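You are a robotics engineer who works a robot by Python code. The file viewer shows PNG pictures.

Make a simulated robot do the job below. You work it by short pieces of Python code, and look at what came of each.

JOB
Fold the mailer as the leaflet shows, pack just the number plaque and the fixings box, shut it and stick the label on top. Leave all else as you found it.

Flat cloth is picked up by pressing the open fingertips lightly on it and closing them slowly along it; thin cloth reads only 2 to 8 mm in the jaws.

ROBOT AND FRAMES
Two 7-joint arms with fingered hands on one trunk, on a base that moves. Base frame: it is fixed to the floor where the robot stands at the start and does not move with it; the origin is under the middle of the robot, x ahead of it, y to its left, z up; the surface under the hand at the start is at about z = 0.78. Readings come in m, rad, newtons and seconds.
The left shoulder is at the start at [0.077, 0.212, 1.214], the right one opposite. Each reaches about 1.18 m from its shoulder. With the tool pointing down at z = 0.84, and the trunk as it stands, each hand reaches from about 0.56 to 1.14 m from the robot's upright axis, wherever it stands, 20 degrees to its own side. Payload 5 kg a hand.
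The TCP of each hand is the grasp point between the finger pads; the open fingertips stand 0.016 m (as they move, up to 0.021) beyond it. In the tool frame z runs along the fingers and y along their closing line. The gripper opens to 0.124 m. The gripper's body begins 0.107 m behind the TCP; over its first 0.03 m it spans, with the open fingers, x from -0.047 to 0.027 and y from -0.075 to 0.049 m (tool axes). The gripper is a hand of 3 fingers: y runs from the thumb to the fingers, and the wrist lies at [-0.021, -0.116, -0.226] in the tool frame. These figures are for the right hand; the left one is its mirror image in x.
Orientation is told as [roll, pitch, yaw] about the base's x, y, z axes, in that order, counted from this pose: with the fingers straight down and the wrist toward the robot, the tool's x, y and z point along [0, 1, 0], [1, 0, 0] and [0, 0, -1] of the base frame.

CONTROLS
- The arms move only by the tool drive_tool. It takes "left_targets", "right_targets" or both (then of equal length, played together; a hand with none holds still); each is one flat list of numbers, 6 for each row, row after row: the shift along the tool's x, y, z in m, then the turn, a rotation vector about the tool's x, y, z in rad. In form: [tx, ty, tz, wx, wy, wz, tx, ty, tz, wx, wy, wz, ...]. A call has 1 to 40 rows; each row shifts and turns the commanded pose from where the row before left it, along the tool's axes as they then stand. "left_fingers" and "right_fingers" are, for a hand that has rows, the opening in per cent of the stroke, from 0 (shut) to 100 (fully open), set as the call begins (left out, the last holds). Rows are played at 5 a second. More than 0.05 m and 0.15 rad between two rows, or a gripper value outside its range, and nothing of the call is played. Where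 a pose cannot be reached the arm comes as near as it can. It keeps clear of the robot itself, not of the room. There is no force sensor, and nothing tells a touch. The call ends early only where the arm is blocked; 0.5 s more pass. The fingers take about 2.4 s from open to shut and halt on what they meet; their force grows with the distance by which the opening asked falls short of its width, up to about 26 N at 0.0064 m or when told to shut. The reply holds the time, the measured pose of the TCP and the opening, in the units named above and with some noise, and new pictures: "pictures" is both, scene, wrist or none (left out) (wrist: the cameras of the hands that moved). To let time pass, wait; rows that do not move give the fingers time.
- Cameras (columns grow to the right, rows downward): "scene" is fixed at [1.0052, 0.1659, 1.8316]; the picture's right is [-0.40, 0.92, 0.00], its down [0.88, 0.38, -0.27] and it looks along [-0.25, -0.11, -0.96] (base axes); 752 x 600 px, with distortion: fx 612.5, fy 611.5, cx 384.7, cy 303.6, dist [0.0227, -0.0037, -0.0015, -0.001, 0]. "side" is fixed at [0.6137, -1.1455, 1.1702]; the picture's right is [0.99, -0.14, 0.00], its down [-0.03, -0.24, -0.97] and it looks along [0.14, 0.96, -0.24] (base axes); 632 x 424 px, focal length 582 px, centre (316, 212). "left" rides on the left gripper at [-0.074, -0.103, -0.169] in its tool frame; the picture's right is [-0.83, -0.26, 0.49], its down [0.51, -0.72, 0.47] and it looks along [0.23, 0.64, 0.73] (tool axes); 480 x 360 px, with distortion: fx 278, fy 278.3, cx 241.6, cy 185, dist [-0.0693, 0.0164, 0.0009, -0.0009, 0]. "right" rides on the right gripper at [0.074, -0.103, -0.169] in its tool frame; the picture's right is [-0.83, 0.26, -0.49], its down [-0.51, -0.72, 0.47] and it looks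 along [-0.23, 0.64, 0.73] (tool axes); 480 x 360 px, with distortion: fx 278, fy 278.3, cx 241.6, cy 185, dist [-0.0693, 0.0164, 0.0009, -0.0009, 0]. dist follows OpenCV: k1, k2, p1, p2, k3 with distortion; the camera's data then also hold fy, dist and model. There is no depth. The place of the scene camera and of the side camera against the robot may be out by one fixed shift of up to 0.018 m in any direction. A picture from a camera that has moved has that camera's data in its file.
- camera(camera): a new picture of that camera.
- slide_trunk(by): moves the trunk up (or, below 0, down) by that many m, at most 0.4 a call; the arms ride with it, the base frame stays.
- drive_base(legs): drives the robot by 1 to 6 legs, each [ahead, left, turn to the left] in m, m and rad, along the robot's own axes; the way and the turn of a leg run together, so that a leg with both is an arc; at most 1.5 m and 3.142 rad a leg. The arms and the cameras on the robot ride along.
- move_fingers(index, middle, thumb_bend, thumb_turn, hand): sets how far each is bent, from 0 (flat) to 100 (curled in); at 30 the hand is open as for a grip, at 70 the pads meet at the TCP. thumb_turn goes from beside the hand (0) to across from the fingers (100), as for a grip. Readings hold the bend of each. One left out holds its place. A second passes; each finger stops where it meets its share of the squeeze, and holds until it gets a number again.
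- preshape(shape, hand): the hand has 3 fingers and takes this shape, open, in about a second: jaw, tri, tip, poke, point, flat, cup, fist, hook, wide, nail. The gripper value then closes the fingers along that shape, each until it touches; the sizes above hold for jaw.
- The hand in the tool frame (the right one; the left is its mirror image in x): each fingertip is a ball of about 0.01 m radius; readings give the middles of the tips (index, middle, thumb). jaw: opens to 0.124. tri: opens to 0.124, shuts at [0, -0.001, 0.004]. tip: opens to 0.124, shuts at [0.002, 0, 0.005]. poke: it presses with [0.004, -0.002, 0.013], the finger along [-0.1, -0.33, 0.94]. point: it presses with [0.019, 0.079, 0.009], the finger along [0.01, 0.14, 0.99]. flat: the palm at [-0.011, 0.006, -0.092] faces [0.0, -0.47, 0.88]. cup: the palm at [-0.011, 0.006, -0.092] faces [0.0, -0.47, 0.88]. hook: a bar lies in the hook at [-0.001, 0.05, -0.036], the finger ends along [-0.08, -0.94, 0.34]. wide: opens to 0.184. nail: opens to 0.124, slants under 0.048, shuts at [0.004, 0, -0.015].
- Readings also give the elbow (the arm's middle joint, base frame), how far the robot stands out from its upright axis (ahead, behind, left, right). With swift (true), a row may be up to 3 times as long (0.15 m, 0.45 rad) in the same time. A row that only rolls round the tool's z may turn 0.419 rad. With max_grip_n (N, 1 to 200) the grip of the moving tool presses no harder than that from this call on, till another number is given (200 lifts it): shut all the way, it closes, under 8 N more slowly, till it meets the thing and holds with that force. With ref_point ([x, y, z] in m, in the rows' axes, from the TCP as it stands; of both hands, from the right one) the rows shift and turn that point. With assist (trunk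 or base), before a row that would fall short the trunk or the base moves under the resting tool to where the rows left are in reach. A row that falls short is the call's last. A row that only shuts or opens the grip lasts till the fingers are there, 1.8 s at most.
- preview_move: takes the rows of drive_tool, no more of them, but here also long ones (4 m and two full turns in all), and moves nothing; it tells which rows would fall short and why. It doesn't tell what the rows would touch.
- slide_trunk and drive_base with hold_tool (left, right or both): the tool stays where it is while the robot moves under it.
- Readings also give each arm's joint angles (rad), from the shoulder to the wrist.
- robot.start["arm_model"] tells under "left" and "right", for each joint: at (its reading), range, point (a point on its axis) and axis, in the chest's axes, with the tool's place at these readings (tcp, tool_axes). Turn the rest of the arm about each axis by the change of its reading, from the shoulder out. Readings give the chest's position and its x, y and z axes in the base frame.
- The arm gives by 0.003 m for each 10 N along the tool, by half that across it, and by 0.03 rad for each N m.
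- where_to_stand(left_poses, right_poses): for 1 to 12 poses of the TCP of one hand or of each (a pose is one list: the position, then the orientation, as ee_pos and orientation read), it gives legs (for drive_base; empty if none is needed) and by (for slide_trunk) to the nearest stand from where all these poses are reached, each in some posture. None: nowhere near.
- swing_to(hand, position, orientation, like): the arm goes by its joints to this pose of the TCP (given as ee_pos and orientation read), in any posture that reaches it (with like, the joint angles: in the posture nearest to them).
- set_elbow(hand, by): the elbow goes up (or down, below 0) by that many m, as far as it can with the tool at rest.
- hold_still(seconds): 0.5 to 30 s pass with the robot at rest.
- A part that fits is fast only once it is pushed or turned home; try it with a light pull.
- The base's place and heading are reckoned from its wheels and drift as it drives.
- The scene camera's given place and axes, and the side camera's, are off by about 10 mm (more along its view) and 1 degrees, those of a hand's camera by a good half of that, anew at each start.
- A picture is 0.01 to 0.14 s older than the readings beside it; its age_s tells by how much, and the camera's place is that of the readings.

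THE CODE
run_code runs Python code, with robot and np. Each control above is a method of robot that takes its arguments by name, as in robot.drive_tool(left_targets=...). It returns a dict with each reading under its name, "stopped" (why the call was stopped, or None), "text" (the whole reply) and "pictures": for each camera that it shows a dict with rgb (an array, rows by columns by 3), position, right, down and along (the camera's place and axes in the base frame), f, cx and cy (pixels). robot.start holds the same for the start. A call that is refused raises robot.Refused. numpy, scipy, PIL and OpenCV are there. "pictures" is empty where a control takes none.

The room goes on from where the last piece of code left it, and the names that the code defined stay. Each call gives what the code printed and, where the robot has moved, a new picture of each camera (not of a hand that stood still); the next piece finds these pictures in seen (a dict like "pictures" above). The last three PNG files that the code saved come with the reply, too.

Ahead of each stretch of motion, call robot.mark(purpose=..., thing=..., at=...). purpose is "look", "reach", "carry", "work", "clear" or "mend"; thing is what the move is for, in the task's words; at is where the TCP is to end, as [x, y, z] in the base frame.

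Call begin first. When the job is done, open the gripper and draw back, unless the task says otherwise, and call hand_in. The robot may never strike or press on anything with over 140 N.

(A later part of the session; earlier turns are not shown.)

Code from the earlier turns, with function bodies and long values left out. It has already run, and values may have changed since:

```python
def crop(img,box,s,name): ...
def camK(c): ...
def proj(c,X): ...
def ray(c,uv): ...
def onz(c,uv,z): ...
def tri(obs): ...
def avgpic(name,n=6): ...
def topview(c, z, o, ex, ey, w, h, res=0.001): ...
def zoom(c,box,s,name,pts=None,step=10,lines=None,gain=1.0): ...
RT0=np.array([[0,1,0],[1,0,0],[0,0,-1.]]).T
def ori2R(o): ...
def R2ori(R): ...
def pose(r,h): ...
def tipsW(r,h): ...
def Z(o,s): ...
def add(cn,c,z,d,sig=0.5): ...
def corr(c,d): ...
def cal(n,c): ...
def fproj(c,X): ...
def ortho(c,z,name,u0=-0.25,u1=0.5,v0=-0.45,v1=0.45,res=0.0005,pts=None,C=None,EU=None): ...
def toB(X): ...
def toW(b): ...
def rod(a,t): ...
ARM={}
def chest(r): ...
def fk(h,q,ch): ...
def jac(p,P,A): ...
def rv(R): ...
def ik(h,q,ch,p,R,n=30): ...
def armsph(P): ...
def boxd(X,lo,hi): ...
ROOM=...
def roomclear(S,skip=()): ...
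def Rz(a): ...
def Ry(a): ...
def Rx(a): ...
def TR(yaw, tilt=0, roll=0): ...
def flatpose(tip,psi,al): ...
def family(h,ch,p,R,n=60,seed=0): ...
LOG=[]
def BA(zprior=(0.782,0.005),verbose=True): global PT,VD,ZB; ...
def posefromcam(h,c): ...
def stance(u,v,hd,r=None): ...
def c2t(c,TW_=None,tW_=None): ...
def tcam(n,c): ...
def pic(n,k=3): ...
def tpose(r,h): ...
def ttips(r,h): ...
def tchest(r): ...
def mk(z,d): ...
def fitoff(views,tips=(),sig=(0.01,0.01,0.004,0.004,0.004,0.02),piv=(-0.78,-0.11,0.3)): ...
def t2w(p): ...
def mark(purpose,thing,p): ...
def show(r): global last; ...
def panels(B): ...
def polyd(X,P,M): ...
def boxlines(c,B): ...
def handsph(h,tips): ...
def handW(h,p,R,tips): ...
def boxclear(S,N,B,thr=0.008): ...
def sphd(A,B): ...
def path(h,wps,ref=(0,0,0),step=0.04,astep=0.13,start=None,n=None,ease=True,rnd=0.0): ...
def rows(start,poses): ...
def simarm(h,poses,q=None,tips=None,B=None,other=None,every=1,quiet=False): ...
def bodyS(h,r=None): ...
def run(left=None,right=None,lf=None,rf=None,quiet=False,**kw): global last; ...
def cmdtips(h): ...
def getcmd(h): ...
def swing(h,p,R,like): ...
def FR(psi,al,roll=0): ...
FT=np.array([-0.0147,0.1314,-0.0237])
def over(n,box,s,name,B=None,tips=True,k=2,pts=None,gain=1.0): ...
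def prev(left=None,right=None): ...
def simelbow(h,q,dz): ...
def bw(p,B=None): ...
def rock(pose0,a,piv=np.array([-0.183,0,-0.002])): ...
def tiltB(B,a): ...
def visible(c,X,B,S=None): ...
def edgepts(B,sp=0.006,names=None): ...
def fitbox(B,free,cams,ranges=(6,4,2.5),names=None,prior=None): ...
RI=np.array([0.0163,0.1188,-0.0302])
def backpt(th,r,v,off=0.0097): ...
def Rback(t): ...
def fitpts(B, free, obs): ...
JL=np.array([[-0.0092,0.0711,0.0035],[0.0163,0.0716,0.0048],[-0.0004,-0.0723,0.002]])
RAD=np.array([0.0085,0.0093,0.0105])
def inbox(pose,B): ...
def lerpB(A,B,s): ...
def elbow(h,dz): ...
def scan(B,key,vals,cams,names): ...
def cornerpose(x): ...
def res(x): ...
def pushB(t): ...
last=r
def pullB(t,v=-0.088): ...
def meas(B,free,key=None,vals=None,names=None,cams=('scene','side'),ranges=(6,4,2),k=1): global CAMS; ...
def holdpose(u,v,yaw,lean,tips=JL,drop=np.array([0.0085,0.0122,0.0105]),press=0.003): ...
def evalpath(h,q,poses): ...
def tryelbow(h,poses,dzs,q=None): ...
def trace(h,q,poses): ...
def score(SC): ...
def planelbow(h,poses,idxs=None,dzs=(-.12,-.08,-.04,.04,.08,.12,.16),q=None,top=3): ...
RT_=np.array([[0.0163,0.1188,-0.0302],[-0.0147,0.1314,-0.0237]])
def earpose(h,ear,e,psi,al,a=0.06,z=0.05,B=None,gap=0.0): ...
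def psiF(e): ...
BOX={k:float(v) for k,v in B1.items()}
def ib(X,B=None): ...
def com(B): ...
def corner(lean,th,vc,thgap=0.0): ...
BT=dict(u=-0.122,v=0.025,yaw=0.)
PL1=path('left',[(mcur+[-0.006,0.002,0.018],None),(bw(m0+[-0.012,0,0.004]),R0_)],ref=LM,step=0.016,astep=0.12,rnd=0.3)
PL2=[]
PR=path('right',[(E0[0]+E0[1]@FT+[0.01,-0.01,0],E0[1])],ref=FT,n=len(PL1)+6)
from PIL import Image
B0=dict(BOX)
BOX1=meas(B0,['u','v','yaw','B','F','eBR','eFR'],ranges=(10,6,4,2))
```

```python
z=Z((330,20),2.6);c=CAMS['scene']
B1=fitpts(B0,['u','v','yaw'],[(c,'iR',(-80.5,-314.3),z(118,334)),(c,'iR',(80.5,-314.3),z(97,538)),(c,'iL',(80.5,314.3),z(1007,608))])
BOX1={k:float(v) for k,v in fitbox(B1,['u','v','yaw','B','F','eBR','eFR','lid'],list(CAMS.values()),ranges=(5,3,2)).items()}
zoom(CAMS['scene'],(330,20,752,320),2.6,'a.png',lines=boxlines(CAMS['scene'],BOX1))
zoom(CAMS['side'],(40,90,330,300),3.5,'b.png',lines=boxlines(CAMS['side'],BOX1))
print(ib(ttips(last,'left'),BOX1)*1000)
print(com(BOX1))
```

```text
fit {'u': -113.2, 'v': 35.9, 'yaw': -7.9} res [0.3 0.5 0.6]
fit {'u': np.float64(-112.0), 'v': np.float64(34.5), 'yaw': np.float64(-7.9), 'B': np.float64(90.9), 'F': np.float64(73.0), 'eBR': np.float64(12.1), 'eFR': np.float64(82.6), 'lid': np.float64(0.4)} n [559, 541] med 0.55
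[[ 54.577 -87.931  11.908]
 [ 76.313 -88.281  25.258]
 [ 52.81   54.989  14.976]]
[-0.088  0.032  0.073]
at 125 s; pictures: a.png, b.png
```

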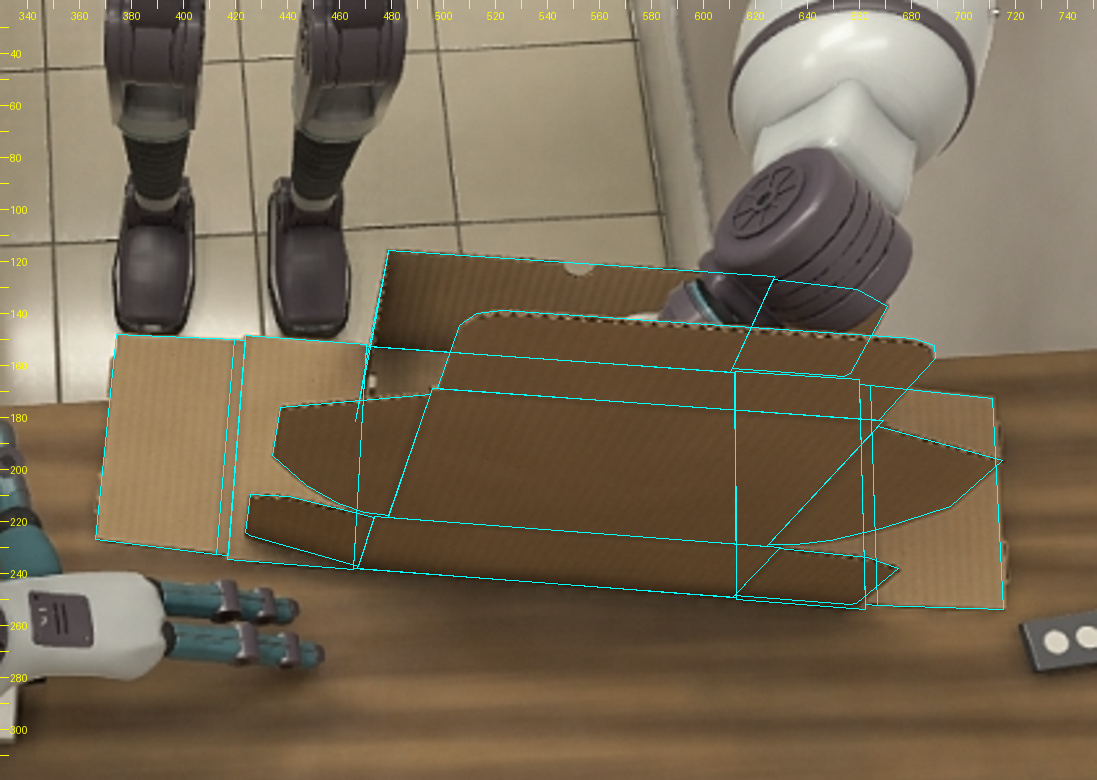

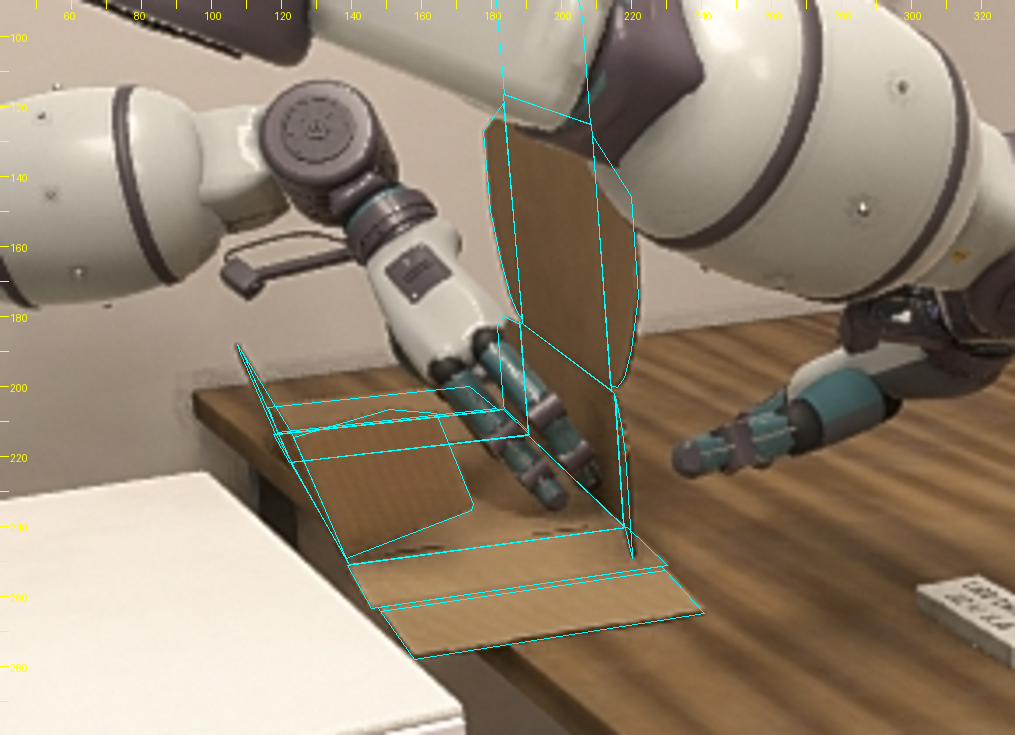

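```python
BOX=BOX1
print(RAD)
cp=corner(29,91,-0.007);cp=(cp[0]+np.array([0.0005,0,-0.0035]),cp[1])
print(np.round((cp[0]+JL@cp[1].T)*1000,1))
HP=inbox(cp,BOX)
PLa=path('left',[(HP[0]+[0,0,0.006],HP[1]),HP],n=3,ease=False)
es=[12,20,32,46,60,74,88,100,110,119,127]
PE=[earpose('right','eBR',e,93-13*(e-12)/115,32+6*(e-12)/115,a=0.062) for e in es]
e0=earpose('right','eBR',12,93,32,a=0.062,gap=0.006)
PRa=path('right',[e0],n=3,ease=False)
Bs=[dict(BOX,eBR=e) for e in [12]*3+es]
SL=handW('left',*HP,last['left_fingertips'])
ql=simarm('left',PLa,B=BOX)
print([ (e,boxclear(*SL,dict(BOX,eBR=e),thr=0.012).get('eBR')) for e in (110,120,127,132)])
SLa=np.r_[SL[0],armsph(fk('left',ql,tchest(last))[2])]
q=simarm('right',PRa+PE,B=Bs,other=SLa)
print(q)
for p,R in PE: print(np.round(ib(p+RT_@R.T,BOX)*1000).ravel())
```

```text
[0.009 0.009 0.011]
[[ 53.4 -77.2   5. ]
 [ 76.1 -79.8  16.2]
 [ 75.1  64.8   7. ]]
 0 e0 el[-0.54  0.29  0.19] lim0.87 arm 108 wallL hand 3 table {'base': 'idxT 1', 'B': 'midT -1'}
 1 e0 el[-0.53  0.29  0.2 ] lim0.85 arm 107 wallL hand 2 table {'base': 'idxT 0', 'B': 'midT -1'}
 2 e0 el[-0.53  0.29  0.2 ] lim0.83 arm 109 wallL hand -4 table {'base': 'idxT -6', 'B': 'thbT -0'}
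[(110, None), (120, 'mid 12'), (127, 'mid 4'), (132, 'idx -2')]
 0 e0 el[-0.37 -0.51  0.4 ] lim0.61 arm 126 driver hand 38 table other 99 {}
 1 e0 el[-0.39 -0.55  0.4 ] lim0.63 arm 127 driver hand 37 table other 94 {}
 2 e0 el[-0.41 -0.58  0.41] lim0.65 arm 133 driver hand 37 table other 91 {'eBR': 'idxT 5'}
 3 e0 el[-0.41 -0.58  0.41] lim0.66 arm 134 driver hand 37 table other 87 {'eBR': 'idxT -1'}
 4 e0 el[-0.41 -0.59  0.41] lim0.68 arm 136 cab hand 37 table other 83 {'eBR': 'idxT -1'}
 5 e0 el[-0.42 -0.61  0.42] lim0.71 arm 131 cab hand 36 table other 75 {'eBR': 'idxT -1'}
 6 e0 el[-0.43 -0.62  0.42] lim0.75 arm 124 cab hand 36 table other 66 {'eBR': 'idxT -1'}
 7 e0 el[-0.43 -0.62  0.43] lim0.81 arm 119 cab hand 37 table other 57 {'eBR': 'idxT -1'}
 8 e0 el[-0.43 -0.63  0.45] lim0.75 arm 115 cab hand 39 table other 50 {'eBR': 'midT 0'}
 9 e0 el[-0.43 -0.63  0.46] lim0.68 arm 116 cab hand 40 table other 44 {'eFR': 'idxT 6', 'eBR': 'midT 0'}
10 e0 el[-0.42 -0.63  0.47] lim0.63 arm 119 cab hand 41 table other 34 {'eFR': 'idxT -3', 'eBR': 'midT 0'}
11 e0 el[-0.41 -0.62  0.48] lim0.60 arm 125 cab hand 41 table other 25 {'eFR': 'idx 1', 'eBR': 'midT -0'}
12 e0 el[-0.4  -0.61  0.48] lim0.57 arm 130 cab hand 41 table other 17 {'eFR': 'idx 3', 'eBR': 'midT -0'}
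13 e0 el[-0.39 -0.6   0.49] lim0.55 arm 135 cab hand 41 table other 9 {'eFR': 'idx 7', 'eBR': 'midT -0'}
[ 1.549  0.631 -2.012  1.605  1.727 -0.418 -0.54 ]
[  83. -193.   49.  113. -178.   44.]
[  74. -192.   49.  104. -177.   44.]
[  61. -188.   49.   92. -174.   43.]
[  47. -181.   49.   78. -168.   43.]
[  31. -173.   49.   63. -161.   44.]
[  10. -164.   52.   42. -153.   46.]
[  -5. -152.   53.   27. -142.   47.]
[  -9. -138.   54.   23. -129.   48.]
[  -8. -126.   54.   24. -118.   48.]
[  -6. -116.   54.   26. -109.   48.]
[  -3. -108.   55.   30. -101.   48.]
at 125 s; pictures: none, as the robot has not moved
```

```python
PE=[earpose('right','eBR',e,93-13*(e-12)/115,32+6*(e-12)/115,a=0.064-0.009*min(1,(e-12)/80)) for e in es]
e0=earpose('right','eBR',12,93,32,a=0.064,gap=0.006)
PRa=path('right',[e0],n=3,ease=False)
mark('work','mailer: rear right ear',PE[-1][0])
r=run(PLa,PRa+PE[1:6])
B2=meas(dict(BOX,eBR=70),['u','v','yaw','B','eBR'],key='eBR',vals=np.arange(10,100,2.),names=['eBR'])
zoom(CAMS['scene'],(330,20,752,320),2.6,'a.png',lines=boxlines(CAMS['scene'],B2))
zoom(CAMS['side'],(40,90,330,300),3.5,'b.png',lines=boxlines(CAMS['side'],B2))
```

```text
t 126.8 stopped None trunk [-0.549, 0.015]
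  left tcp [-47.6  17.   13.8] err [-1.  -1.3  3. ] [-0.5 -0.2 -0. ] elbow [-0.53  0.29  0.2 ] q [ 0.6   0.48 -0.4   1.44  1.25 -1.18 -1.74] w 0.1229
     tips [[-69.6, -51.3, 8.6], [-48.5, -56.7, 19.2], [-29.1, 87.5, 10.1]] [30.0, 30.0, 30.0, 97.0]
  right tcp [-127.9 -247.7   14.3] err [ 0.2 -1.4 -1.5] [ 0.2  0.  -0.4] elbow [-0.43 -0.63  0.45] q [ 1.42  0.7  -1.84  1.48  2.02 -0.57 -1.03] w 0.2025
     tips [[-118.7, -131.0, 50.7], [-84.4, -125.0, 43.6], [-270.3, -271.3, 117.8]] [0.0, 1.0, 19.0, 3.0]
eBR best 26.0 12.6 median 9.7
fit {'u': np.float64(-111.1), 'v': np.float64(35.1), 'yaw': np.float64(-8.6), 'B': np.float64(93.3), 'eBR': np.float64(27.8)} n [497, 401] med 0.51
at 127 s; pictures: scene, right, left, side, a.png, b.png
```

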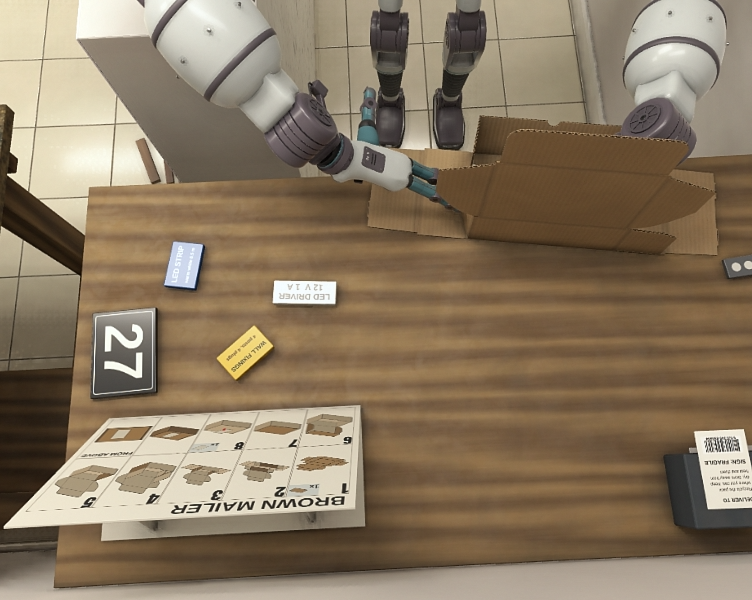

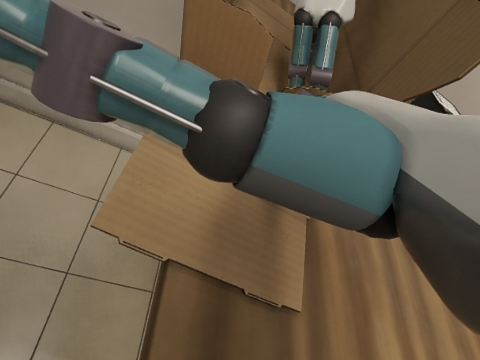

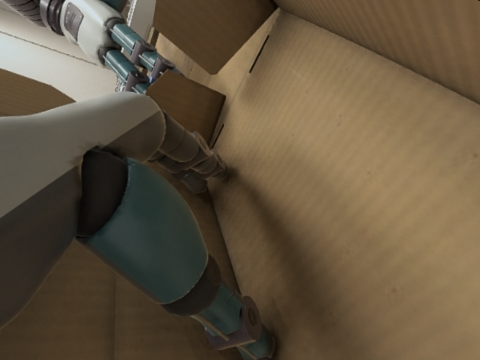

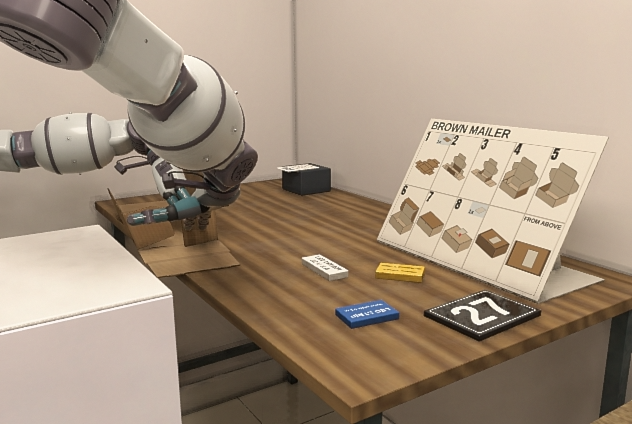

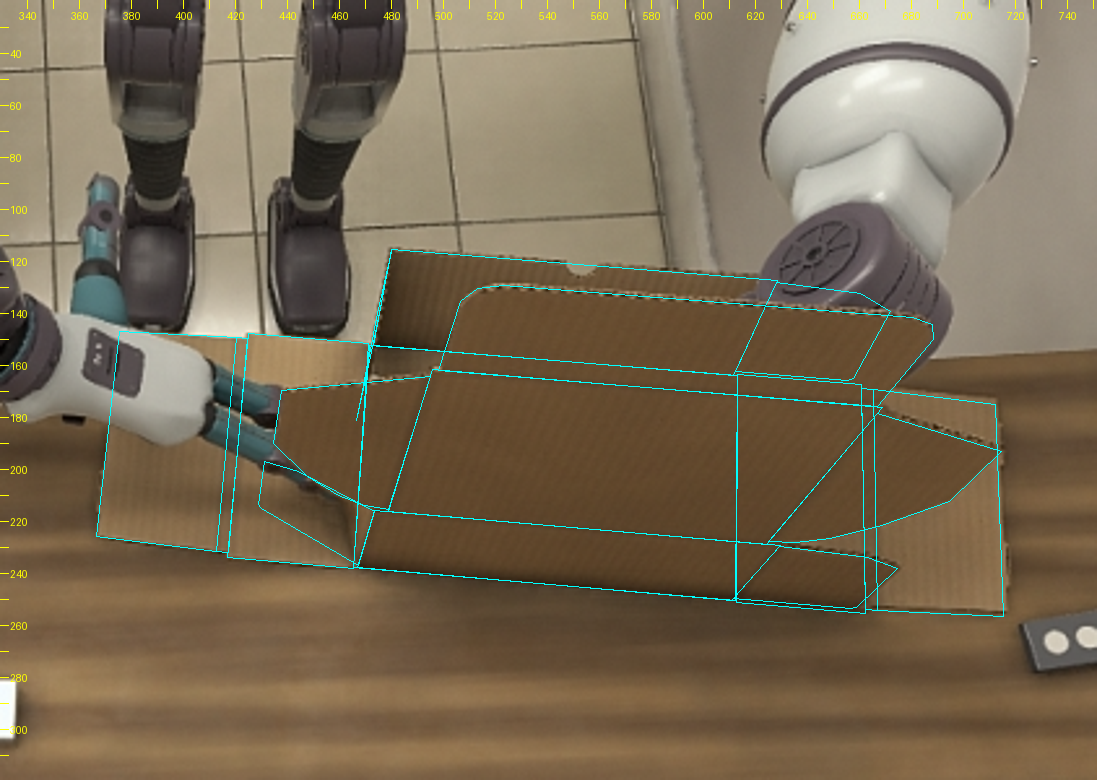

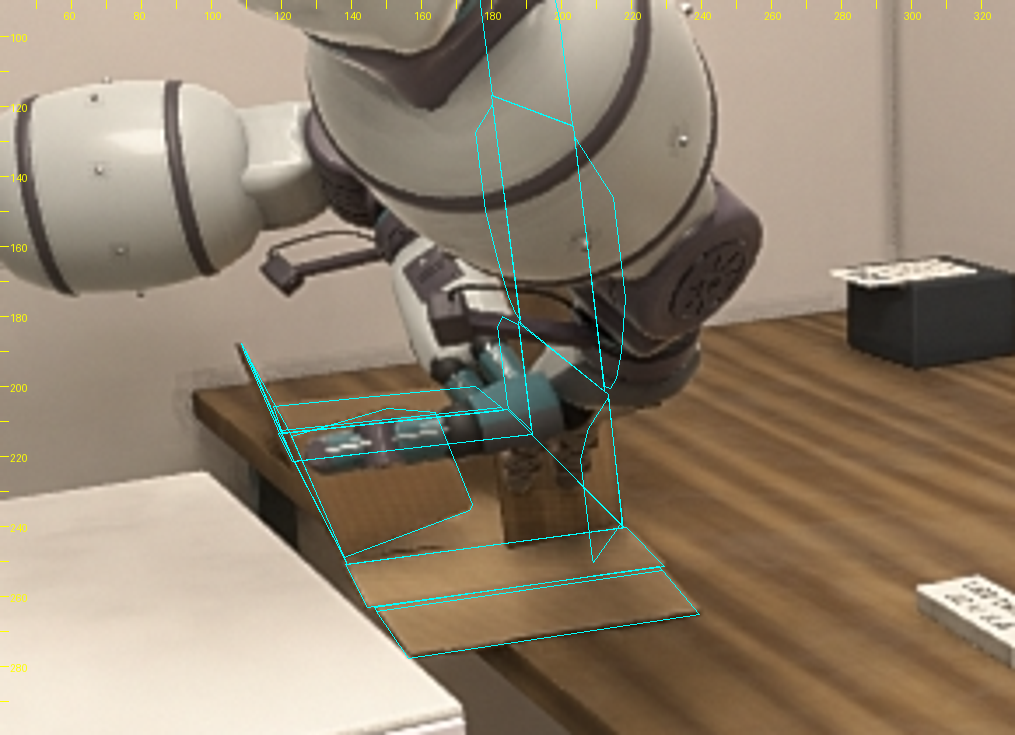

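```python
r=run(None,PE[6:])
CAMS={n:pic(n,1) for n in ('scene','side','left')}
B2=dict(BOX,eBR=122,B=93.3,yaw=-8.3)
zoom(CAMS['left'],(100,0,380,220),3.5,'a.png',lines=[l for k,l in zip(panels(B2),boxlines(CAMS['left'],B2)) if k in('eBR','eFR')],gain=1.5)
zoom(CAMS['side'],(40,90,330,300),3.5,'b.png',lines=boxlines(CAMS['side'],B2))
```

```text
t 128.3 stopped None trunk [-0.549, 0.015]
  left tcp [-47.9  18.   15.3] err [-1.2 -0.2  4.5] [-0.3 -0.3 -0.1] elbow [-0.53  0.29  0.2 ] q [ 0.6   0.48 -0.4   1.44  1.25 -1.18 -1.74] w 0.118
     tips [[-71.3, -49.7, 8.6], [-48.9, -55.7, 20.5], [-29.8, 87.5, 11.5]] [30.0, 30.0, 33.0, 98.0]
  right tcp [-147.1 -195.    24.2] err [-1.2 -0.2 -0.3] [ 0.2 -0.3 -0.1] elbow [-0.39 -0.6   0.49] q [ 1.56  0.62 -2.04  1.59  1.79 -0.4  -0.59] w 0.2024
     tips [[-126.1, -78.2, 55.1], [-92.6, -76.8, 46.9], [-290.2, -199.6, 129.4]] [0.0, 1.0, 19.0, 3.0]
at 129 s; pictures: scene, right, left, side, a.png, b.png
```

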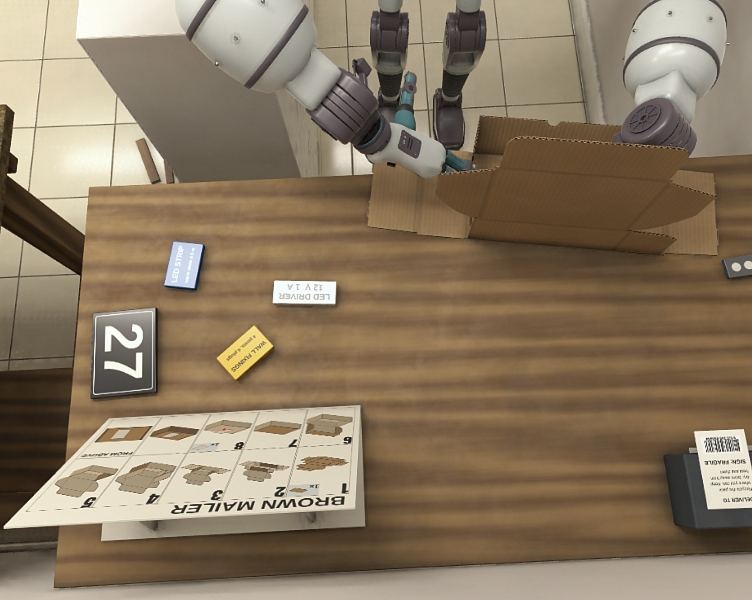

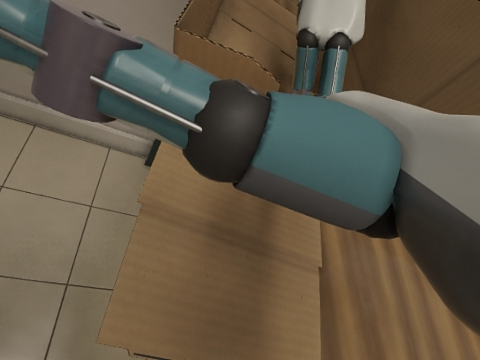

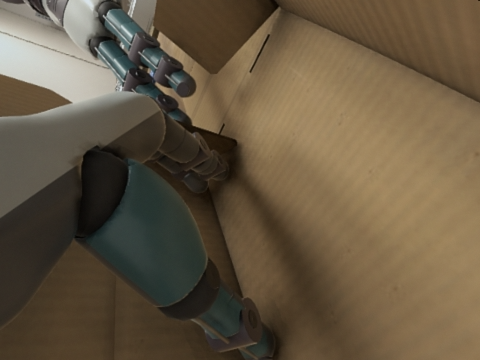

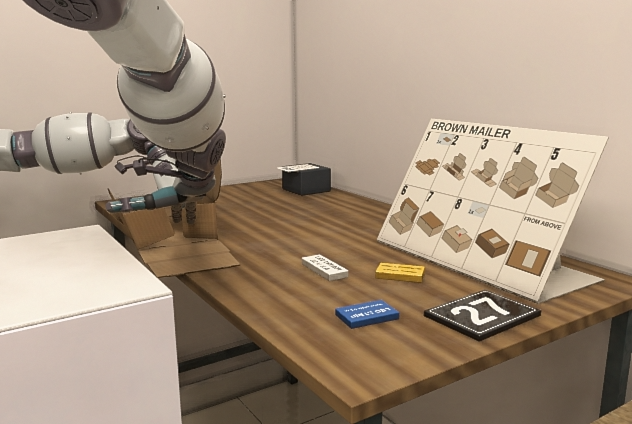

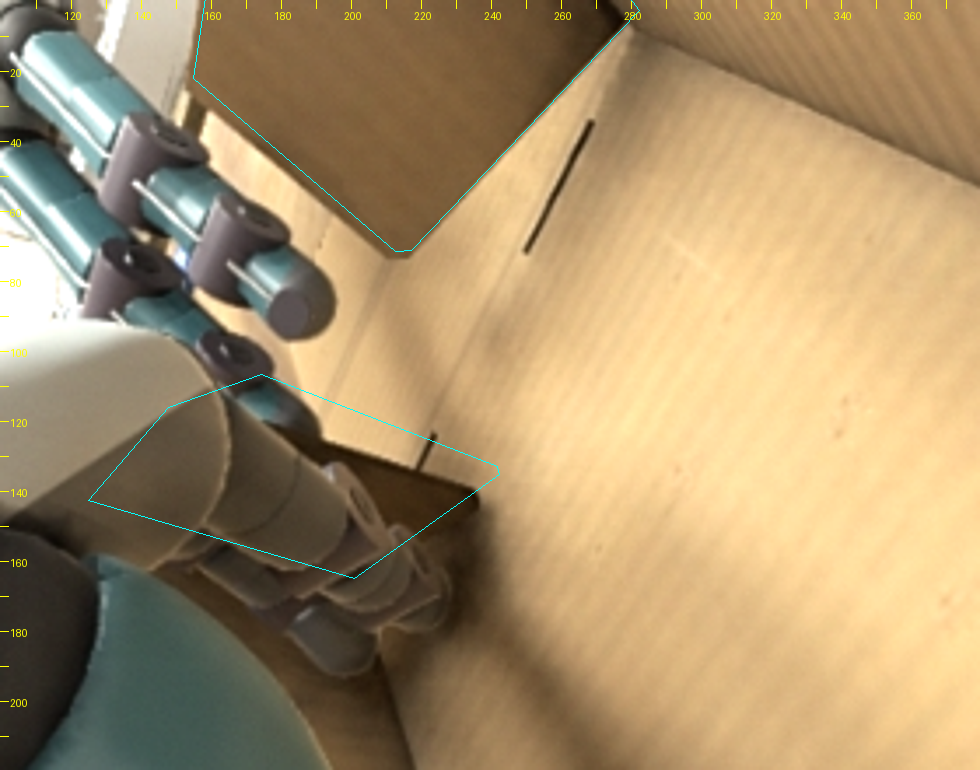

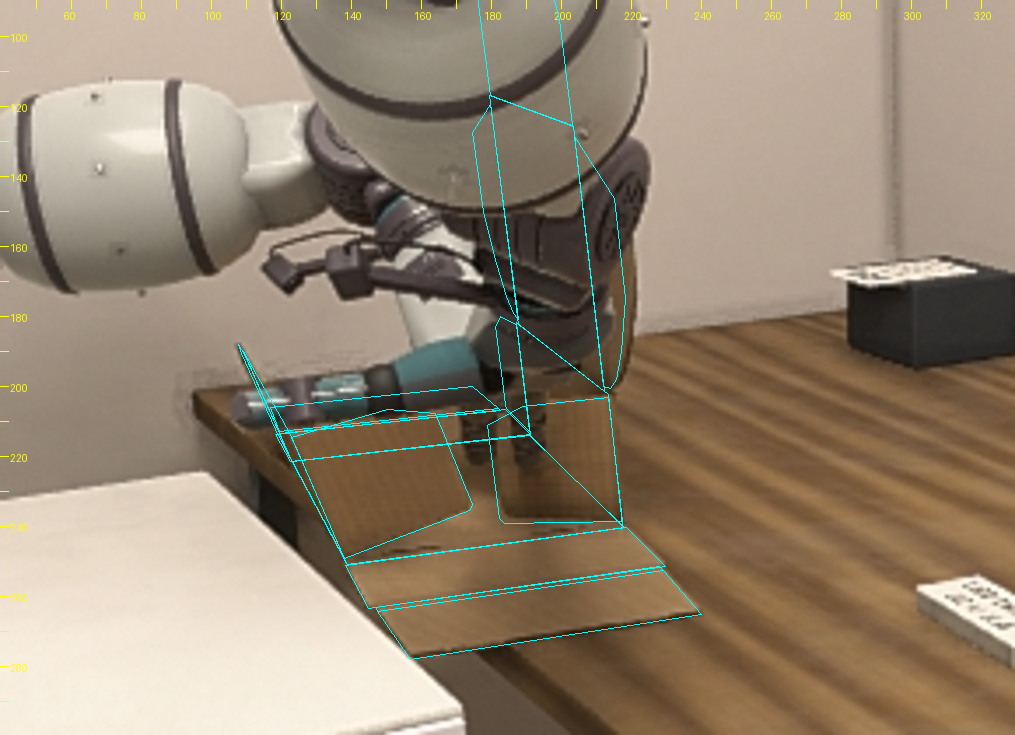

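```python
seenb={}
for r_ in [robot.start]+LOG:
    for h in('left','right'):
        if h+'_bend' in r_:
            T=np.array(r_[h+'_fingertips']);
            if h=='left':T[:,0]*=-1
            k=(r_[h+'_shape'],)+tuple(r_[h+'_bend'])
            if k not in seenb: seenb[k]=(np.round(T*1000,1).tolist(),r_[h+'_gripper_width'])
for k in sorted(seenb,key=str): print(k,seenb[k])
print(RT_,FT,RI,RT0)
print(robot.start['arm_model']['right'].keys() if isinstance(robot.start['arm_model']['right'],dict) else None)
print(ARM['right']['lim'].T,ARM['left']['lim'].T)
print(last['text'][:2500])
```

```text
('fingers', 0.0, 0.0, 19.0, 3.0) ([[16.3, 118.8, -30.2], [-15.1, 131.1, -24.2], [133.3, -48.0, -104.9]], 0.2024)
('fingers', 0.0, 0.0, 32.0, 1.0) ([[16.3, 118.8, -30.2], [-15.1, 131.1, -24.2], [134.0, -29.5, -96.4]], 0.1852)
('fingers', 0.0, 1.0, 19.0, 3.0) ([[15.9, 119.2, -29.8], [-11.8, 128.3, -20.9], [134.2, -48.2, -106.0]], 0.2024)
('fingers', 1.0, 0.0, 19.0, 3.0) ([[9.5, 117.6, -30.5], [-15.1, 131.1, -24.2], [133.2, -47.4, -105.7]], 0.2064)
('fingers', 30.0, 18.0, 19.0, 98.0) ([[9.1, 73.8, 2.7], [-15.4, 96.3, -1.3], [-0.1, -72.2, 1.6]], 0.1309)
('fingers', 30.0, 18.0, 20.0, 98.0) ([[8.8, 71.6, 3.7], [-15.4, 96.3, -1.3], [-0.1, -72.2, 1.6]], 0.1299)
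('fingers', 31.0, 18.0, 20.0, 98.0) ([[7.9, 70.6, 3.4], [-15.4, 96.3, -1.3], [0.5, -72.8, 1.8]], 0.1287)
('fingers', 31.0, 18.0, 21.0, 97.0) ([[9.1, 71.5, 4.0], [-15.4, 96.3, -1.3], [-0.0, -72.0, 2.5]], 0.1282)
('fingers', 31.0, 19.0, 35.0, 97.0) ([[9.1, 71.5, 4.0], [-16.1, 94.6, 0.2], [-0.0, -72.0, 2.5]], 0.1285)
('flat', 0.0, 0.0, 70.0, 0.0) ([[16.3, 118.8, -30.2], [-14.7, 131.4, -23.7], [51.2, 70.0, -58.4]], 0.0)
('flat', 2.0, 4.0, 33.0, 18.0) ([[15.6, 117.4, -28.4], [-15.0, 125.0, -17.6], [58.7, 64.0, -55.3]], 0.1189)
('jaw', 30.0, 30.0, 30.0, 97.0) ([[9.2, 71.1, 3.5], [-16.0, 70.6, 5.4], [0.4, -72.3, 2.0]], 0.1235)
('jaw', 30.0, 30.0, 33.0, 97.0) ([[8.5, 69.4, 4.2], [-16.0, 71.8, 5.6], [-0.2, -72.1, 1.9]], 0.1183)
('jaw', 30.0, 30.0, 33.0, 98.0) ([[9.8, 71.2, 4.5], [-16.2, 71.9, 5.5], [0.2, -71.9, 1.8]], 0.118)
('jaw', 30.0, 30.0, 34.0, 97.0) ([[8.2, 71.6, 3.8], [-15.3, 71.4, 4.9], [-0.2, -72.1, 1.9]], 0.1161)
('jaw', 31.0, 29.0, 38.0, 97.0) ([[9.6, 69.7, 4.5], [-14.2, 73.0, 4.6], [1.2, -70.3, 1.3]], 0.1119)
('jaw', 31.0, 30.0, 31.0, 98.0) ([[9.6, 69.7, 4.5], [-15.3, 72.0, 4.8], [-0.1, -73.3, 2.1]], 0.1212)
('jaw', 31.0, 30.0, 32.0, 97.0) ([[9.6, 69.7, 4.5], [-14.6, 71.6, 5.0], [-0.3, -71.9, 2.3]], 0.1212)
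('jaw', 31.0, 30.0, 33.0, 97.0) ([[9.6, 69.7, 4.5], [-15.2, 71.0, 4.0], [-0.2, -72.8, 2.7]], 0.1173)
('jaw', 31.0, 30.0, 35.0, 97.0) ([[9.1, 71.5, 4.0], [-16.1, 71.6, 6.0], [-0.0, -72.0, 2.5]], 0.1147)
('jaw', 31.0, 30.0, 36.0, 98.0) ([[9.6, 69.7, 4.5], [-14.8, 70.6, 5.2], [-0.1, -71.6, 1.7]], 0.1137)
('jaw', 31.0, 31.0, 36.0, 97.0) ([[9.6, 69.7, 4.5], [-15.8, 71.0, 5.1], [-0.2, -69.6, 2.5]], 0.1134)
('jaw', 32.0, 32.0, 38.0, 98.0) ([[7.4, 68.6, 3.7], [-14.6, 68.9, 5.1], [1.4, -68.4, 1.9]], 0.1092)
('jaw', 36.0, 30.0, 38.0, 98.0) ([[7.5, 59.9, 7.3], [-13.6, 72.5, 4.4], [1.3, -67.0, 1.9]], 0.1094)
('jaw', 37.0, 30.0, 30.0, 97.0) ([[9.1, 59.7, 6.4], [-16.1, 72.3, 4.6], [-1.0, -71.9, 1.2]], 0.1211)
('jaw', 37.0, 30.0, 36.0, 98.0) ([[8.4, 58.7, 7.0], [-16.1, 72.3, 4.6], [1.3, -72.5, 1.5]], 0.1126)
('jaw', 37.0, 30.0, 38.0, 97.0) ([[7.6, 59.6, 7.0], [-15.7, 70.8, 4.3], [1.8, -68.1, 1.3]], 0.1083)
('jaw', 50.0, 50.0, 49.0, 100.0) ([[7.6, 40.2, 5.5], [-16.6, 40.6, 5.0], [0.3, -42.7, 3.4]], 0.0636)
('jaw', 50.0, 50.0, 50.0, 100.0) ([[8.3, 40.1, 4.7], [-14.7, 41.2, 4.9], [0.2, -40.9, 3.3]], 0.0611)
('jaw', 50.0, 50.0, 51.0, 100.0) ([[8.3, 40.1, 4.7], [-15.2, 39.7, 4.4], [0.2, -41.0, 3.3]], 0.0596)
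('jaw', 51.0, 50.0, 50.0, 100.0) ([[7.6, 39.4, 4.8], [-16.6, 40.6, 5.0], [-0.2, -40.8, 3.4]], 0.061)
('jaw', 56.0, 56.0, 60.0, 100.0) ([[8.3, 31.3, 3.9], [-15.8, 33.2, 3.4], [1.8, -18.5, -0.5]], 0.0448)
[[ 0.016  0.119 -0.03 ]
 [-0.015  0.131 -0.024]] [-0.015  0.131 -0.024] [ 0.016  0.119 -0.03 ] [[ 0.  1.  0.]
 [ 1.  0.  0.]
 [ 0.  0. -1.]]
dict_keys(['at', 'range', 'point', 'axis', 'slides', 'tcp', 'tool_axes'])
[[-1.152 -0.401 -2.566  0.035 -2.862 -2.007 -3.002]
 [ 2.967  2.566  2.566  2.513  2.862  2.007  3.002]] [[-1.152 -0.401 -2.566  0.035 -2.862 -2.007 -3.002]
 [ 2.967  2.566  2.566  2.513  2.862  2.007  3.002]]
clock: 128.3
left_ee_pos: [0.5074, 0.2371, 0.7971]
left_orientation: [0.512, -0.029, -1.372]
left_gripper_width: 0.118
left_shape: jaw
left_bend: [30.0, 30.0, 33.0, 98.0]
left_fingertips: [[-0.0098, 0.0712, 0.0045], [0.0162, 0.0719, 0.0055], [-0.0002, -0.0719, 0.0018]]
left_joint angles: [0.599, 0.475, -0.401, 1.436, 1.253, -1.176, -1.74]
left_elbow: [-0.0434, 0.2788, 0.9828]
right_ee_pos: [0.5092, 0.0021, 0.806]
right_orientation: [-0.004, -0.005, 1.699]
right_gripper_width: 0.2024
right_shape: fingers
right_bend: [0.0, 1.0, 19.0, 3.0]
right_fingertips: [[0.0161, 0.1177, -0.0304], [-0.0152, 0.1294, -0.022], [0.1342, -0.0482, -0.106]]
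right_joint angles: [1.564, 0.625, -2.04, 1.59, 1.787, -0.398, -0.588]
right_elbow: [0.4611, -0.4692, 1.2756]
right joints allow a turn about the tool's z of: [0.0, -2.618]
trunk travel left (down, up): [-0.549, 0.015]
robot x, y, heading: [-0.0927, -0.1971, 0.38]
stands out: [0.751, 0.26, 0.507, 0.561]
chest position: [-0.0984, -0.1957, 1.3694]
chest axes: [[0.913, 0.3674, -0.1776], [-0.3733, 0.9277, 0.0001], [0.1648, 0.0662, 0.9841]]
at 129 s; pictures: none, as the robot has not moved
```

```python
BOX=dict(BOX,eBR=84,B=91.5,yaw=-8.1,u=-0.1115,v=0.035)
def fpose(ub,vb,z,psi,al,roll=0,ref=FT,B=None,h='right'):
    B=BOX if B is None else B
    R=Rz(B['yaw'])@FR(psi,al,roll);r_=np.array(ref)*([-1,1,1] if h=='left' else 1);return bw([ub,vb,z],B)-R@r_,R
def chainp(h,poses,start=None,**kw): return path(h,[(p+R@np.array(kw.get('ref',(0,0,0))),R) for p,R in poses],start=start,**kw)
q0=np.array(last['right_joint angles'])
for psi,al in [(10,20),(20,20),(20,26),(30,20),(30,28),(10,28),(40,28)]:
  for vb in(-0.25,-0.285):
    W=[fpose(0.01,-0.17,0.055,78,36),fpose(-0.14,-0.175,0.06,55,33),fpose(-0.135,-0.105,0.06,40,30),fpose(-0.095,-0.10,0.06,40,30),fpose(-0.135,-0.15,0.05,35,28),fpose(-0.125,vb+0.02,0.0,psi,al),fpose(-0.10,vb,-0.025,psi,al),fpose(-0.05,vb,-0.025,psi,al)]
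    P=chainp('right',W,ref=FT,rnd=0.6)
    q,s=evalpath('right',q0,P)
    print(psi,al,vb,len(P),s,np.round(q,2))
```

```text
10 20 -0.25 18 clear -49 lim 0.28 err 0 j6 0.21 dq 0.53 el [-0.64 -0.62  0.23] [ 0.56  0.7  -1.42  1.95 -0.51 -1.15  1.58]
10 20 -0.285 18 clear -53 lim 0.28 err 0 j6 0.21 dq 0.53 el [-0.65 -0.64  0.24] [ 0.56  0.77 -1.42  1.97 -0.52 -1.11  1.6 ]
20 20 -0.25 17 clear -50 lim 0.28 err 0 j6 0.22 dq 0.53 el [-0.64 -0.65  0.26] [ 0.6   0.8  -1.44  1.96 -0.5  -0.94  1.53]
20 20 -0.285 18 clear -77 lim 0.28 err 0 j6 0.22 dq 0.54 el [-0.66 -0.67  0.28] [ 0.59  0.87 -1.44  1.97 -0.52 -0.89  1.57]
20 26 -0.25 17 clear -47 lim 0.28 err 0 j6 0.22 dq 0.53 el [-0.63 -0.66  0.27] [ 0.66  0.81 -1.46  2.01 -0.31 -0.99  1.43]
20 26 -0.285 18 clear -54 lim 0.28 err 0 j6 0.22 dq 0.54 el [-0.64 -0.68  0.29] [ 0.65  0.88 -1.46  2.02 -0.32 -0.93  1.45]
30 20 -0.25 17 clear -73 lim 0.28 err 0 j6 0.22 dq 0.53 el [-0.64 -0.68  0.29] [ 0.64  0.88 -1.46  1.94 -0.49 -0.72  1.48]
30 20 -0.285 18 clear -78 lim 0.28 err 0 j6 0.22 dq 0.54 el [-0.66 -0.7   0.31] [ 0.63  0.94 -1.45  1.95 -0.52 -0.67  1.52]
30 28 -0.25 17 clear -41 lim 0.28 err 0 j6 0.22 dq 0.53 el [-0.62 -0.69  0.31] [ 0.74  0.89 -1.51  2.01 -0.19 -0.79  1.3 ]
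30 28 -0.285 18 clear -57 lim 0.28 err 0 j6 0.22 dq 0.54 el [-0.63 -0.71  0.33] [ 0.74  0.96 -1.5   2.01 -0.2  -0.74  1.32]
10 28 -0.25 18 clear -36 lim 0.28 err 0 j6 0.22 dq 0.53 el [-0.62 -0.62  0.24] [ 0.63  0.72 -1.42  2.01 -0.28 -1.2   1.47]
10 28 -0.285 18 clear -36 lim 0.28 err 0 j6 0.22 dq 0.53 el [-0.63 -0.65  0.26] [ 0.62  0.79 -1.42  2.04 -0.28 -1.15  1.49]
40 28 -0.25 17 clear -54 lim 0.28 err 0 j6 0.22 dq 0.53 el [-0.61 -0.7   0.34] [ 0.83  0.95 -1.57  1.97 -0.11 -0.58  1.18]
40 28 -0.285 18 clear -48 lim 0.28 err 0 j6 0.22 dq 0.54 el [-0.63 -0.72  0.36] [ 0.82  1.01 -1.56  1.97 -0.12 -0.52  1.19]
at 129 s; pictures: none, as the robot has not moved
```

```python
ch=tchest(last)
print(fk('right',q0,ch)[2][[1,3,5,6]])
for vb in(-0.21,-0.25,-0.285):
  for psi,al in [(0,20),(0,32),(15,20),(15,32),(30,25),(30,35),(45,35)]:
    p,R=fpose(-0.05,vb,-0.025,psi,al)
    F_=family('right',ch,p,R,n=40)
    F_=[f for f in F_ if f[1]>0.12]
    F_.sort(key=lambda f:-f[0][0])
    hi=[f for f in F_ if f[3][2]>0.3][:1];lo=[f for f in F_ if f[3][2]<=0.3][:1]
    print(vb,psi,al,[( round(f[0][0]*1000),f[0][1],round(f[1],2),np.round(f[3],2).tolist(),np.round(f[2],1).tolist()) for f in hi+lo])
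```

```text
[[-0.774 -0.325  0.584]
 [-0.393 -0.603  0.493]
 [-0.164 -0.313  0.25 ]
 [-0.153 -0.281  0.206]]
-0.21 0 20 [(60, 'cab', np.float64(0.36), [-0.41, -0.5, 0.33], [1.2, 0.4, -2.2, 1.9, -0.1, -1.6, 2.2]), (186, 'cab', np.float64(0.14), [-0.92, -0.18, 0.15], [-0.2, -0.3, -0.3, 1.9, -0.7, -0.6, 0.4])]
-0.21 0 32 [(100, 'cab', np.float64(0.34), [-0.37, -0.5, 0.39], [1.3, 0.4, -2.2, 2.0, 0.1, -1.5, 2.2]), (186, 'cab', np.float64(0.13), [-0.9, -0.18, 0.14], [-0.2, -0.3, -0.3, 2.0, -0.5, -0.9, 0.3])]
-0.21 15 20 [(37, 'cab', np.float64(0.23), [-0.4, -0.54, 0.37], [1.3, 0.5, -2.3, 1.9, -0.3, -1.4, 2.2]), (174, 'cab', np.float64(0.12), [-0.92, -0.18, 0.15], [-0.2, -0.3, -0.1, 1.9, 0.0, -0.6, -0.4])]
-0.21 15 32 [(69, 'cab', np.float64(0.21), [-0.38, -0.54, 0.43], [1.4, 0.5, -2.4, 2.0, -0.0, -1.2, 2.1]), (165, 'cab', np.float64(0.18), [-0.9, -0.2, 0.14], [-0.2, -0.2, -0.2, 2.0, -0.1, -0.9, -0.2])]
-0.21 30 25 [(12, 'cab', np.float64(0.14), [-0.41, -0.59, 0.43], [1.4, 0.6, -2.4, 2.0, -0.4, -1.0, 2.1]), (111, 'cab', np.float64(0.19), [-0.89, -0.22, 0.13], [-0.2, -0.2, 0.0, 2.0, 0.3, -0.9, -0.7])]
-0.21 30 35 [(47, 'cab', np.float64(0.16), [-0.39, -0.59, 0.46], [1.5, 0.6, -2.4, 2.0, -0.1, -0.9, 1.9]), (121, 'cab', np.float64(0.19), [-0.87, -0.22, 0.13], [-0.1, -0.2, -0.0, 2.0, 0.1, -1.1, -0.6])]
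-0.21 45 35 [(14, 'cab', np.float64(0.23), [-0.43, -0.64, 0.47], [1.5, 0.7, -2.3, 2.0, -0.1, -0.6, 1.7]), (64, 'cab', np.float64(0.21), [-0.82, -0.23, 0.12], [-0.0, -0.2, 0.1, 2.0, 0.4, -1.3, -0.9])]
-0.25 0 20 [(42, 'cab', np.float64(0.33), [-0.42, -0.53, 0.34], [1.2, 0.4, -2.2, 1.9, -0.2, -1.6, 2.2]), (190, 'cab', np.float64(0.12), [-0.93, -0.18, 0.15], [-0.3, -0.3, -0.2, 1.9, -0.5, -0.6, 0.3])]
-0.25 0 32 [(80, 'cab', np.float64(0.3), [-0.38, -0.53, 0.4], [1.4, 0.5, -2.3, 2.0, 0.1, -1.4, 2.2]), (160, 'cab', np.float64(0.19), [-0.9, -0.21, 0.14], [-0.2, -0.2, -0.2, 2.0, -0.4, -0.9, 0.2])]
-0.25 15 20 [(8, 'cab', np.float64(0.19), [-0.42, -0.57, 0.38], [1.3, 0.5, -2.4, 2.0, -0.3, -1.3, 2.2]), (142, 'cab', np.float64(0.12), [-0.93, -0.18, 0.15], [-0.3, -0.3, 0.0, 2.0, 0.2, -0.6, -0.5])]
-0.25 15 32 [(48, 'cab', np.float64(0.17), [-0.39, -0.57, 0.44], [1.5, 0.5, -2.4, 2.0, -0.1, -1.2, 2.1]), (-17, 'cab', np.float64(0.47), [-0.58, -0.65, 0.29], [0.8, 0.8, -1.6, 2.0, -0.1, -1.1, 1.5])]
-0.25 30 25 [(-17, 'cab', np.float64(0.16), [-0.44, -0.63, 0.43], [1.4, 0.7, -2.4, 2.0, -0.4, -1.0, 2.1]), (72, 'cab', np.float64(0.19), [-0.89, -0.22, 0.13], [-0.2, -0.2, 0.1, 2.0, 0.4, -0.9, -0.8])]
-0.25 30 35 [(24, 'cab', np.float64(0.13), [-0.42, -0.62, 0.47], [1.5, 0.7, -2.4, 2.0, -0.1, -0.9, 1.9]), (82, 'cab', np.float64(0.15), [-0.86, -0.2, 0.13], [-0.1, -0.2, 0.1, 2.0, 0.2, -1.2, -0.7])]
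-0.25 45 35 [(5, 'cab', np.float64(0.17), [-0.45, -0.66, 0.49], [1.5, 0.8, -2.4, 2.0, -0.2, -0.6, 1.7]), (25, 'cab', np.float64(0.36), [-0.83, -0.3, 0.11], [-0.0, -0.0, 0.1, 2.0, 0.5, -1.3, -0.8])]
-0.285 0 20 [(24, 'cab', np.float64(0.3), [-0.43, -0.56, 0.35], [1.2, 0.5, -2.3, 1.9, -0.2, -1.5, 2.2]), (176, 'cab', np.float64(0.13), [-0.93, -0.18, 0.15], [-0.3, -0.3, -0.1, 1.9, -0.4, -0.5, 0.1])]
-0.285 0 32 [(57, 'cab', np.float64(0.26), [-0.4, -0.56, 0.41], [1.4, 0.5, -2.3, 2.0, 0.1, -1.4, 2.2]), (174, 'cab', np.float64(0.12), [-0.91, -0.18, 0.15], [-0.2, -0.3, -0.1, 2.0, -0.3, -0.9, 0.1])]
-0.285 15 20 [(-13, 'cab', np.float64(0.15), [-0.43, -0.6, 0.4], [1.3, 0.6, -2.4, 2.0, -0.4, -1.3, 2.2]), (108, 'cab', np.float64(0.12), [-0.92, -0.19, 0.15], [-0.2, -0.3, 0.1, 2.0, 0.3, -0.6, -0.6])]
-0.285 15 32 [(30, 'cab', np.float64(0.13), [-0.4, -0.6, 0.45], [1.5, 0.6, -2.4, 2.1, -0.1, -1.2, 2.2]), (111, 'cab', np.float64(0.13), [-0.9, -0.19, 0.14], [-0.2, -0.3, 0.0, 2.1, 0.0, -1.0, -0.4])]
-0.285 30 25 [(-38, 'cab', np.float64(0.2), [-0.48, -0.67, 0.43], [1.4, 0.8, -2.3, 2.0, 2.7, 0.9, -1.1]), (37, 'cab', np.float64(0.2), [-0.89, -0.23, 0.13], [-0.2, -0.2, 0.2, 2.0, 0.5, -1.0, -0.9])]
-0.285 30 35 [(-6, 'cab', np.float64(0.46), [-0.52, -0.7, 0.42], [1.3, 0.9, -2.1, 2.1, -0.1, -0.8, 1.6]), (48, 'cab', np.float64(0.2), [-0.86, -0.23, 0.12], [-0.1, -0.2, 0.1, 2.1, 0.3, -1.2, -0.7])]
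-0.285 45 35 [(-10, 'cab', np.float64(0.17), [-0.48, -0.69, 0.49], [1.5, 0.9, -2.4, 2.0, -0.2, -0.5, 1.7]), (-10, 'cab', np.float64(0.13), [-0.8, -0.21, 0.12], [0.0, -0.3, 0.3, 2.0, 0.4, -1.4, -1.1])]
at 129 s; pictures: none, as the robot has not moved
```

```python
W=[fpose(0.026,-0.150,0.055,72,37),fpose(0.035,-0.156,0.108,62,36)]
P=chainp('right',W,ref=FT,rnd=0.5,step=0.03)
q=simarm('right',P,B=dict(BOX,eBR=84),other=bodyS('left'))
print(np.round(q,2))
mark('work','mailer: rear right ear and back wall',P[-1][0])
r=run(None,P)
B2=meas(BOX,['u','v','yaw','B','lid','F','eBR','eFR'],cams=('scene','side','left'),ranges=(5,3,2),k=2)
zoom(CAMS['scene'],(330,20,752,320),2.6,'a.png',lines=boxlines(CAMS['scene'],B2))
zoom(CAMS['side'],(40,90,330,300),3.5,'b.png',lines=boxlines(CAMS['side'],B2))
zoom(CAMS['left'],(100,0,380,220),3.5,'c.png',lines=[l for k,l in zip(panels(B2),boxlines(CAMS['left'],B2)) if k in('eBR','eFR','sR')],gain=1.5)
```

```text
0 e0 el[-0.4  -0.61  0.5 ] lim0.49 arm 133 cab hand 40 table other 21 {'eBR': 'mid -9'}
 1 e0 el[-0.4  -0.62  0.53] lim0.38 arm 124 cab hand 45 table other 43 {'eFR': 'idxT 4', 'eBR': 'midT -4'}
 2 e0 el[-0.41 -0.63  0.54] lim0.34 arm 128 cab hand 61 table other 55 {'eBR': 'midT 7'}
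 3 e0 el[-0.43 -0.65  0.53] lim0.45 arm 132 cab hand 86 table other 61 {}
 4 e0 el[-0.44 -0.66  0.53] lim0.50 arm 136 cab hand 98 table other 67 {}
[ 1.63  0.79 -2.06  1.88  0.99 -0.4   0.43]
t 130.5 stopped None trunk [-0.549, 0.015]
  left tcp [-46.7  19.3  14.6] err [-0.1  1.   3.8] [ 0.3 -0.6 -0.1] elbow [-0.53  0.3   0.2 ] q [ 0.6   0.48 -0.4   1.44  1.24 -1.18 -1.73] w 0.1136
     tips [[-70.5, -50.1, 7.9], [-48.2, -54.1, 20.4], [-28.7, 87.4, 12.0]] [28.0, 30.0, 38.0, 98.0]
  right tcp [-188.  -220.9   81.5] err [-0.4  0.3  1.8] [ 0.1  0.1 -0.1] elbow [-0.45 -0.67  0.51] q [ 1.57  0.81 -1.98  1.88  1.02 -0.45  0.36] w 0.2024
     tips [[-131.2, -117.2, 115.0], [-99.1, -125.1, 109.6], [-326.6, -183.6, 186.1]] [0.0, 0.0, 19.0, 3.0]
fit {'u': np.float64(-112.4), 'v': np.float64(35.1), 'yaw': np.float64(-8.2), 'B': np.float64(86.7), 'lid': np.float64(3.2), 'F': np.float64(73.2), 'eBR': np.float64(89.3), 'eFR': np.float64(83.4)} n [462, 547, 76] med 0.52
at 132 s; pictures: scene, right, left, side, a.png, b.png, c.png
```

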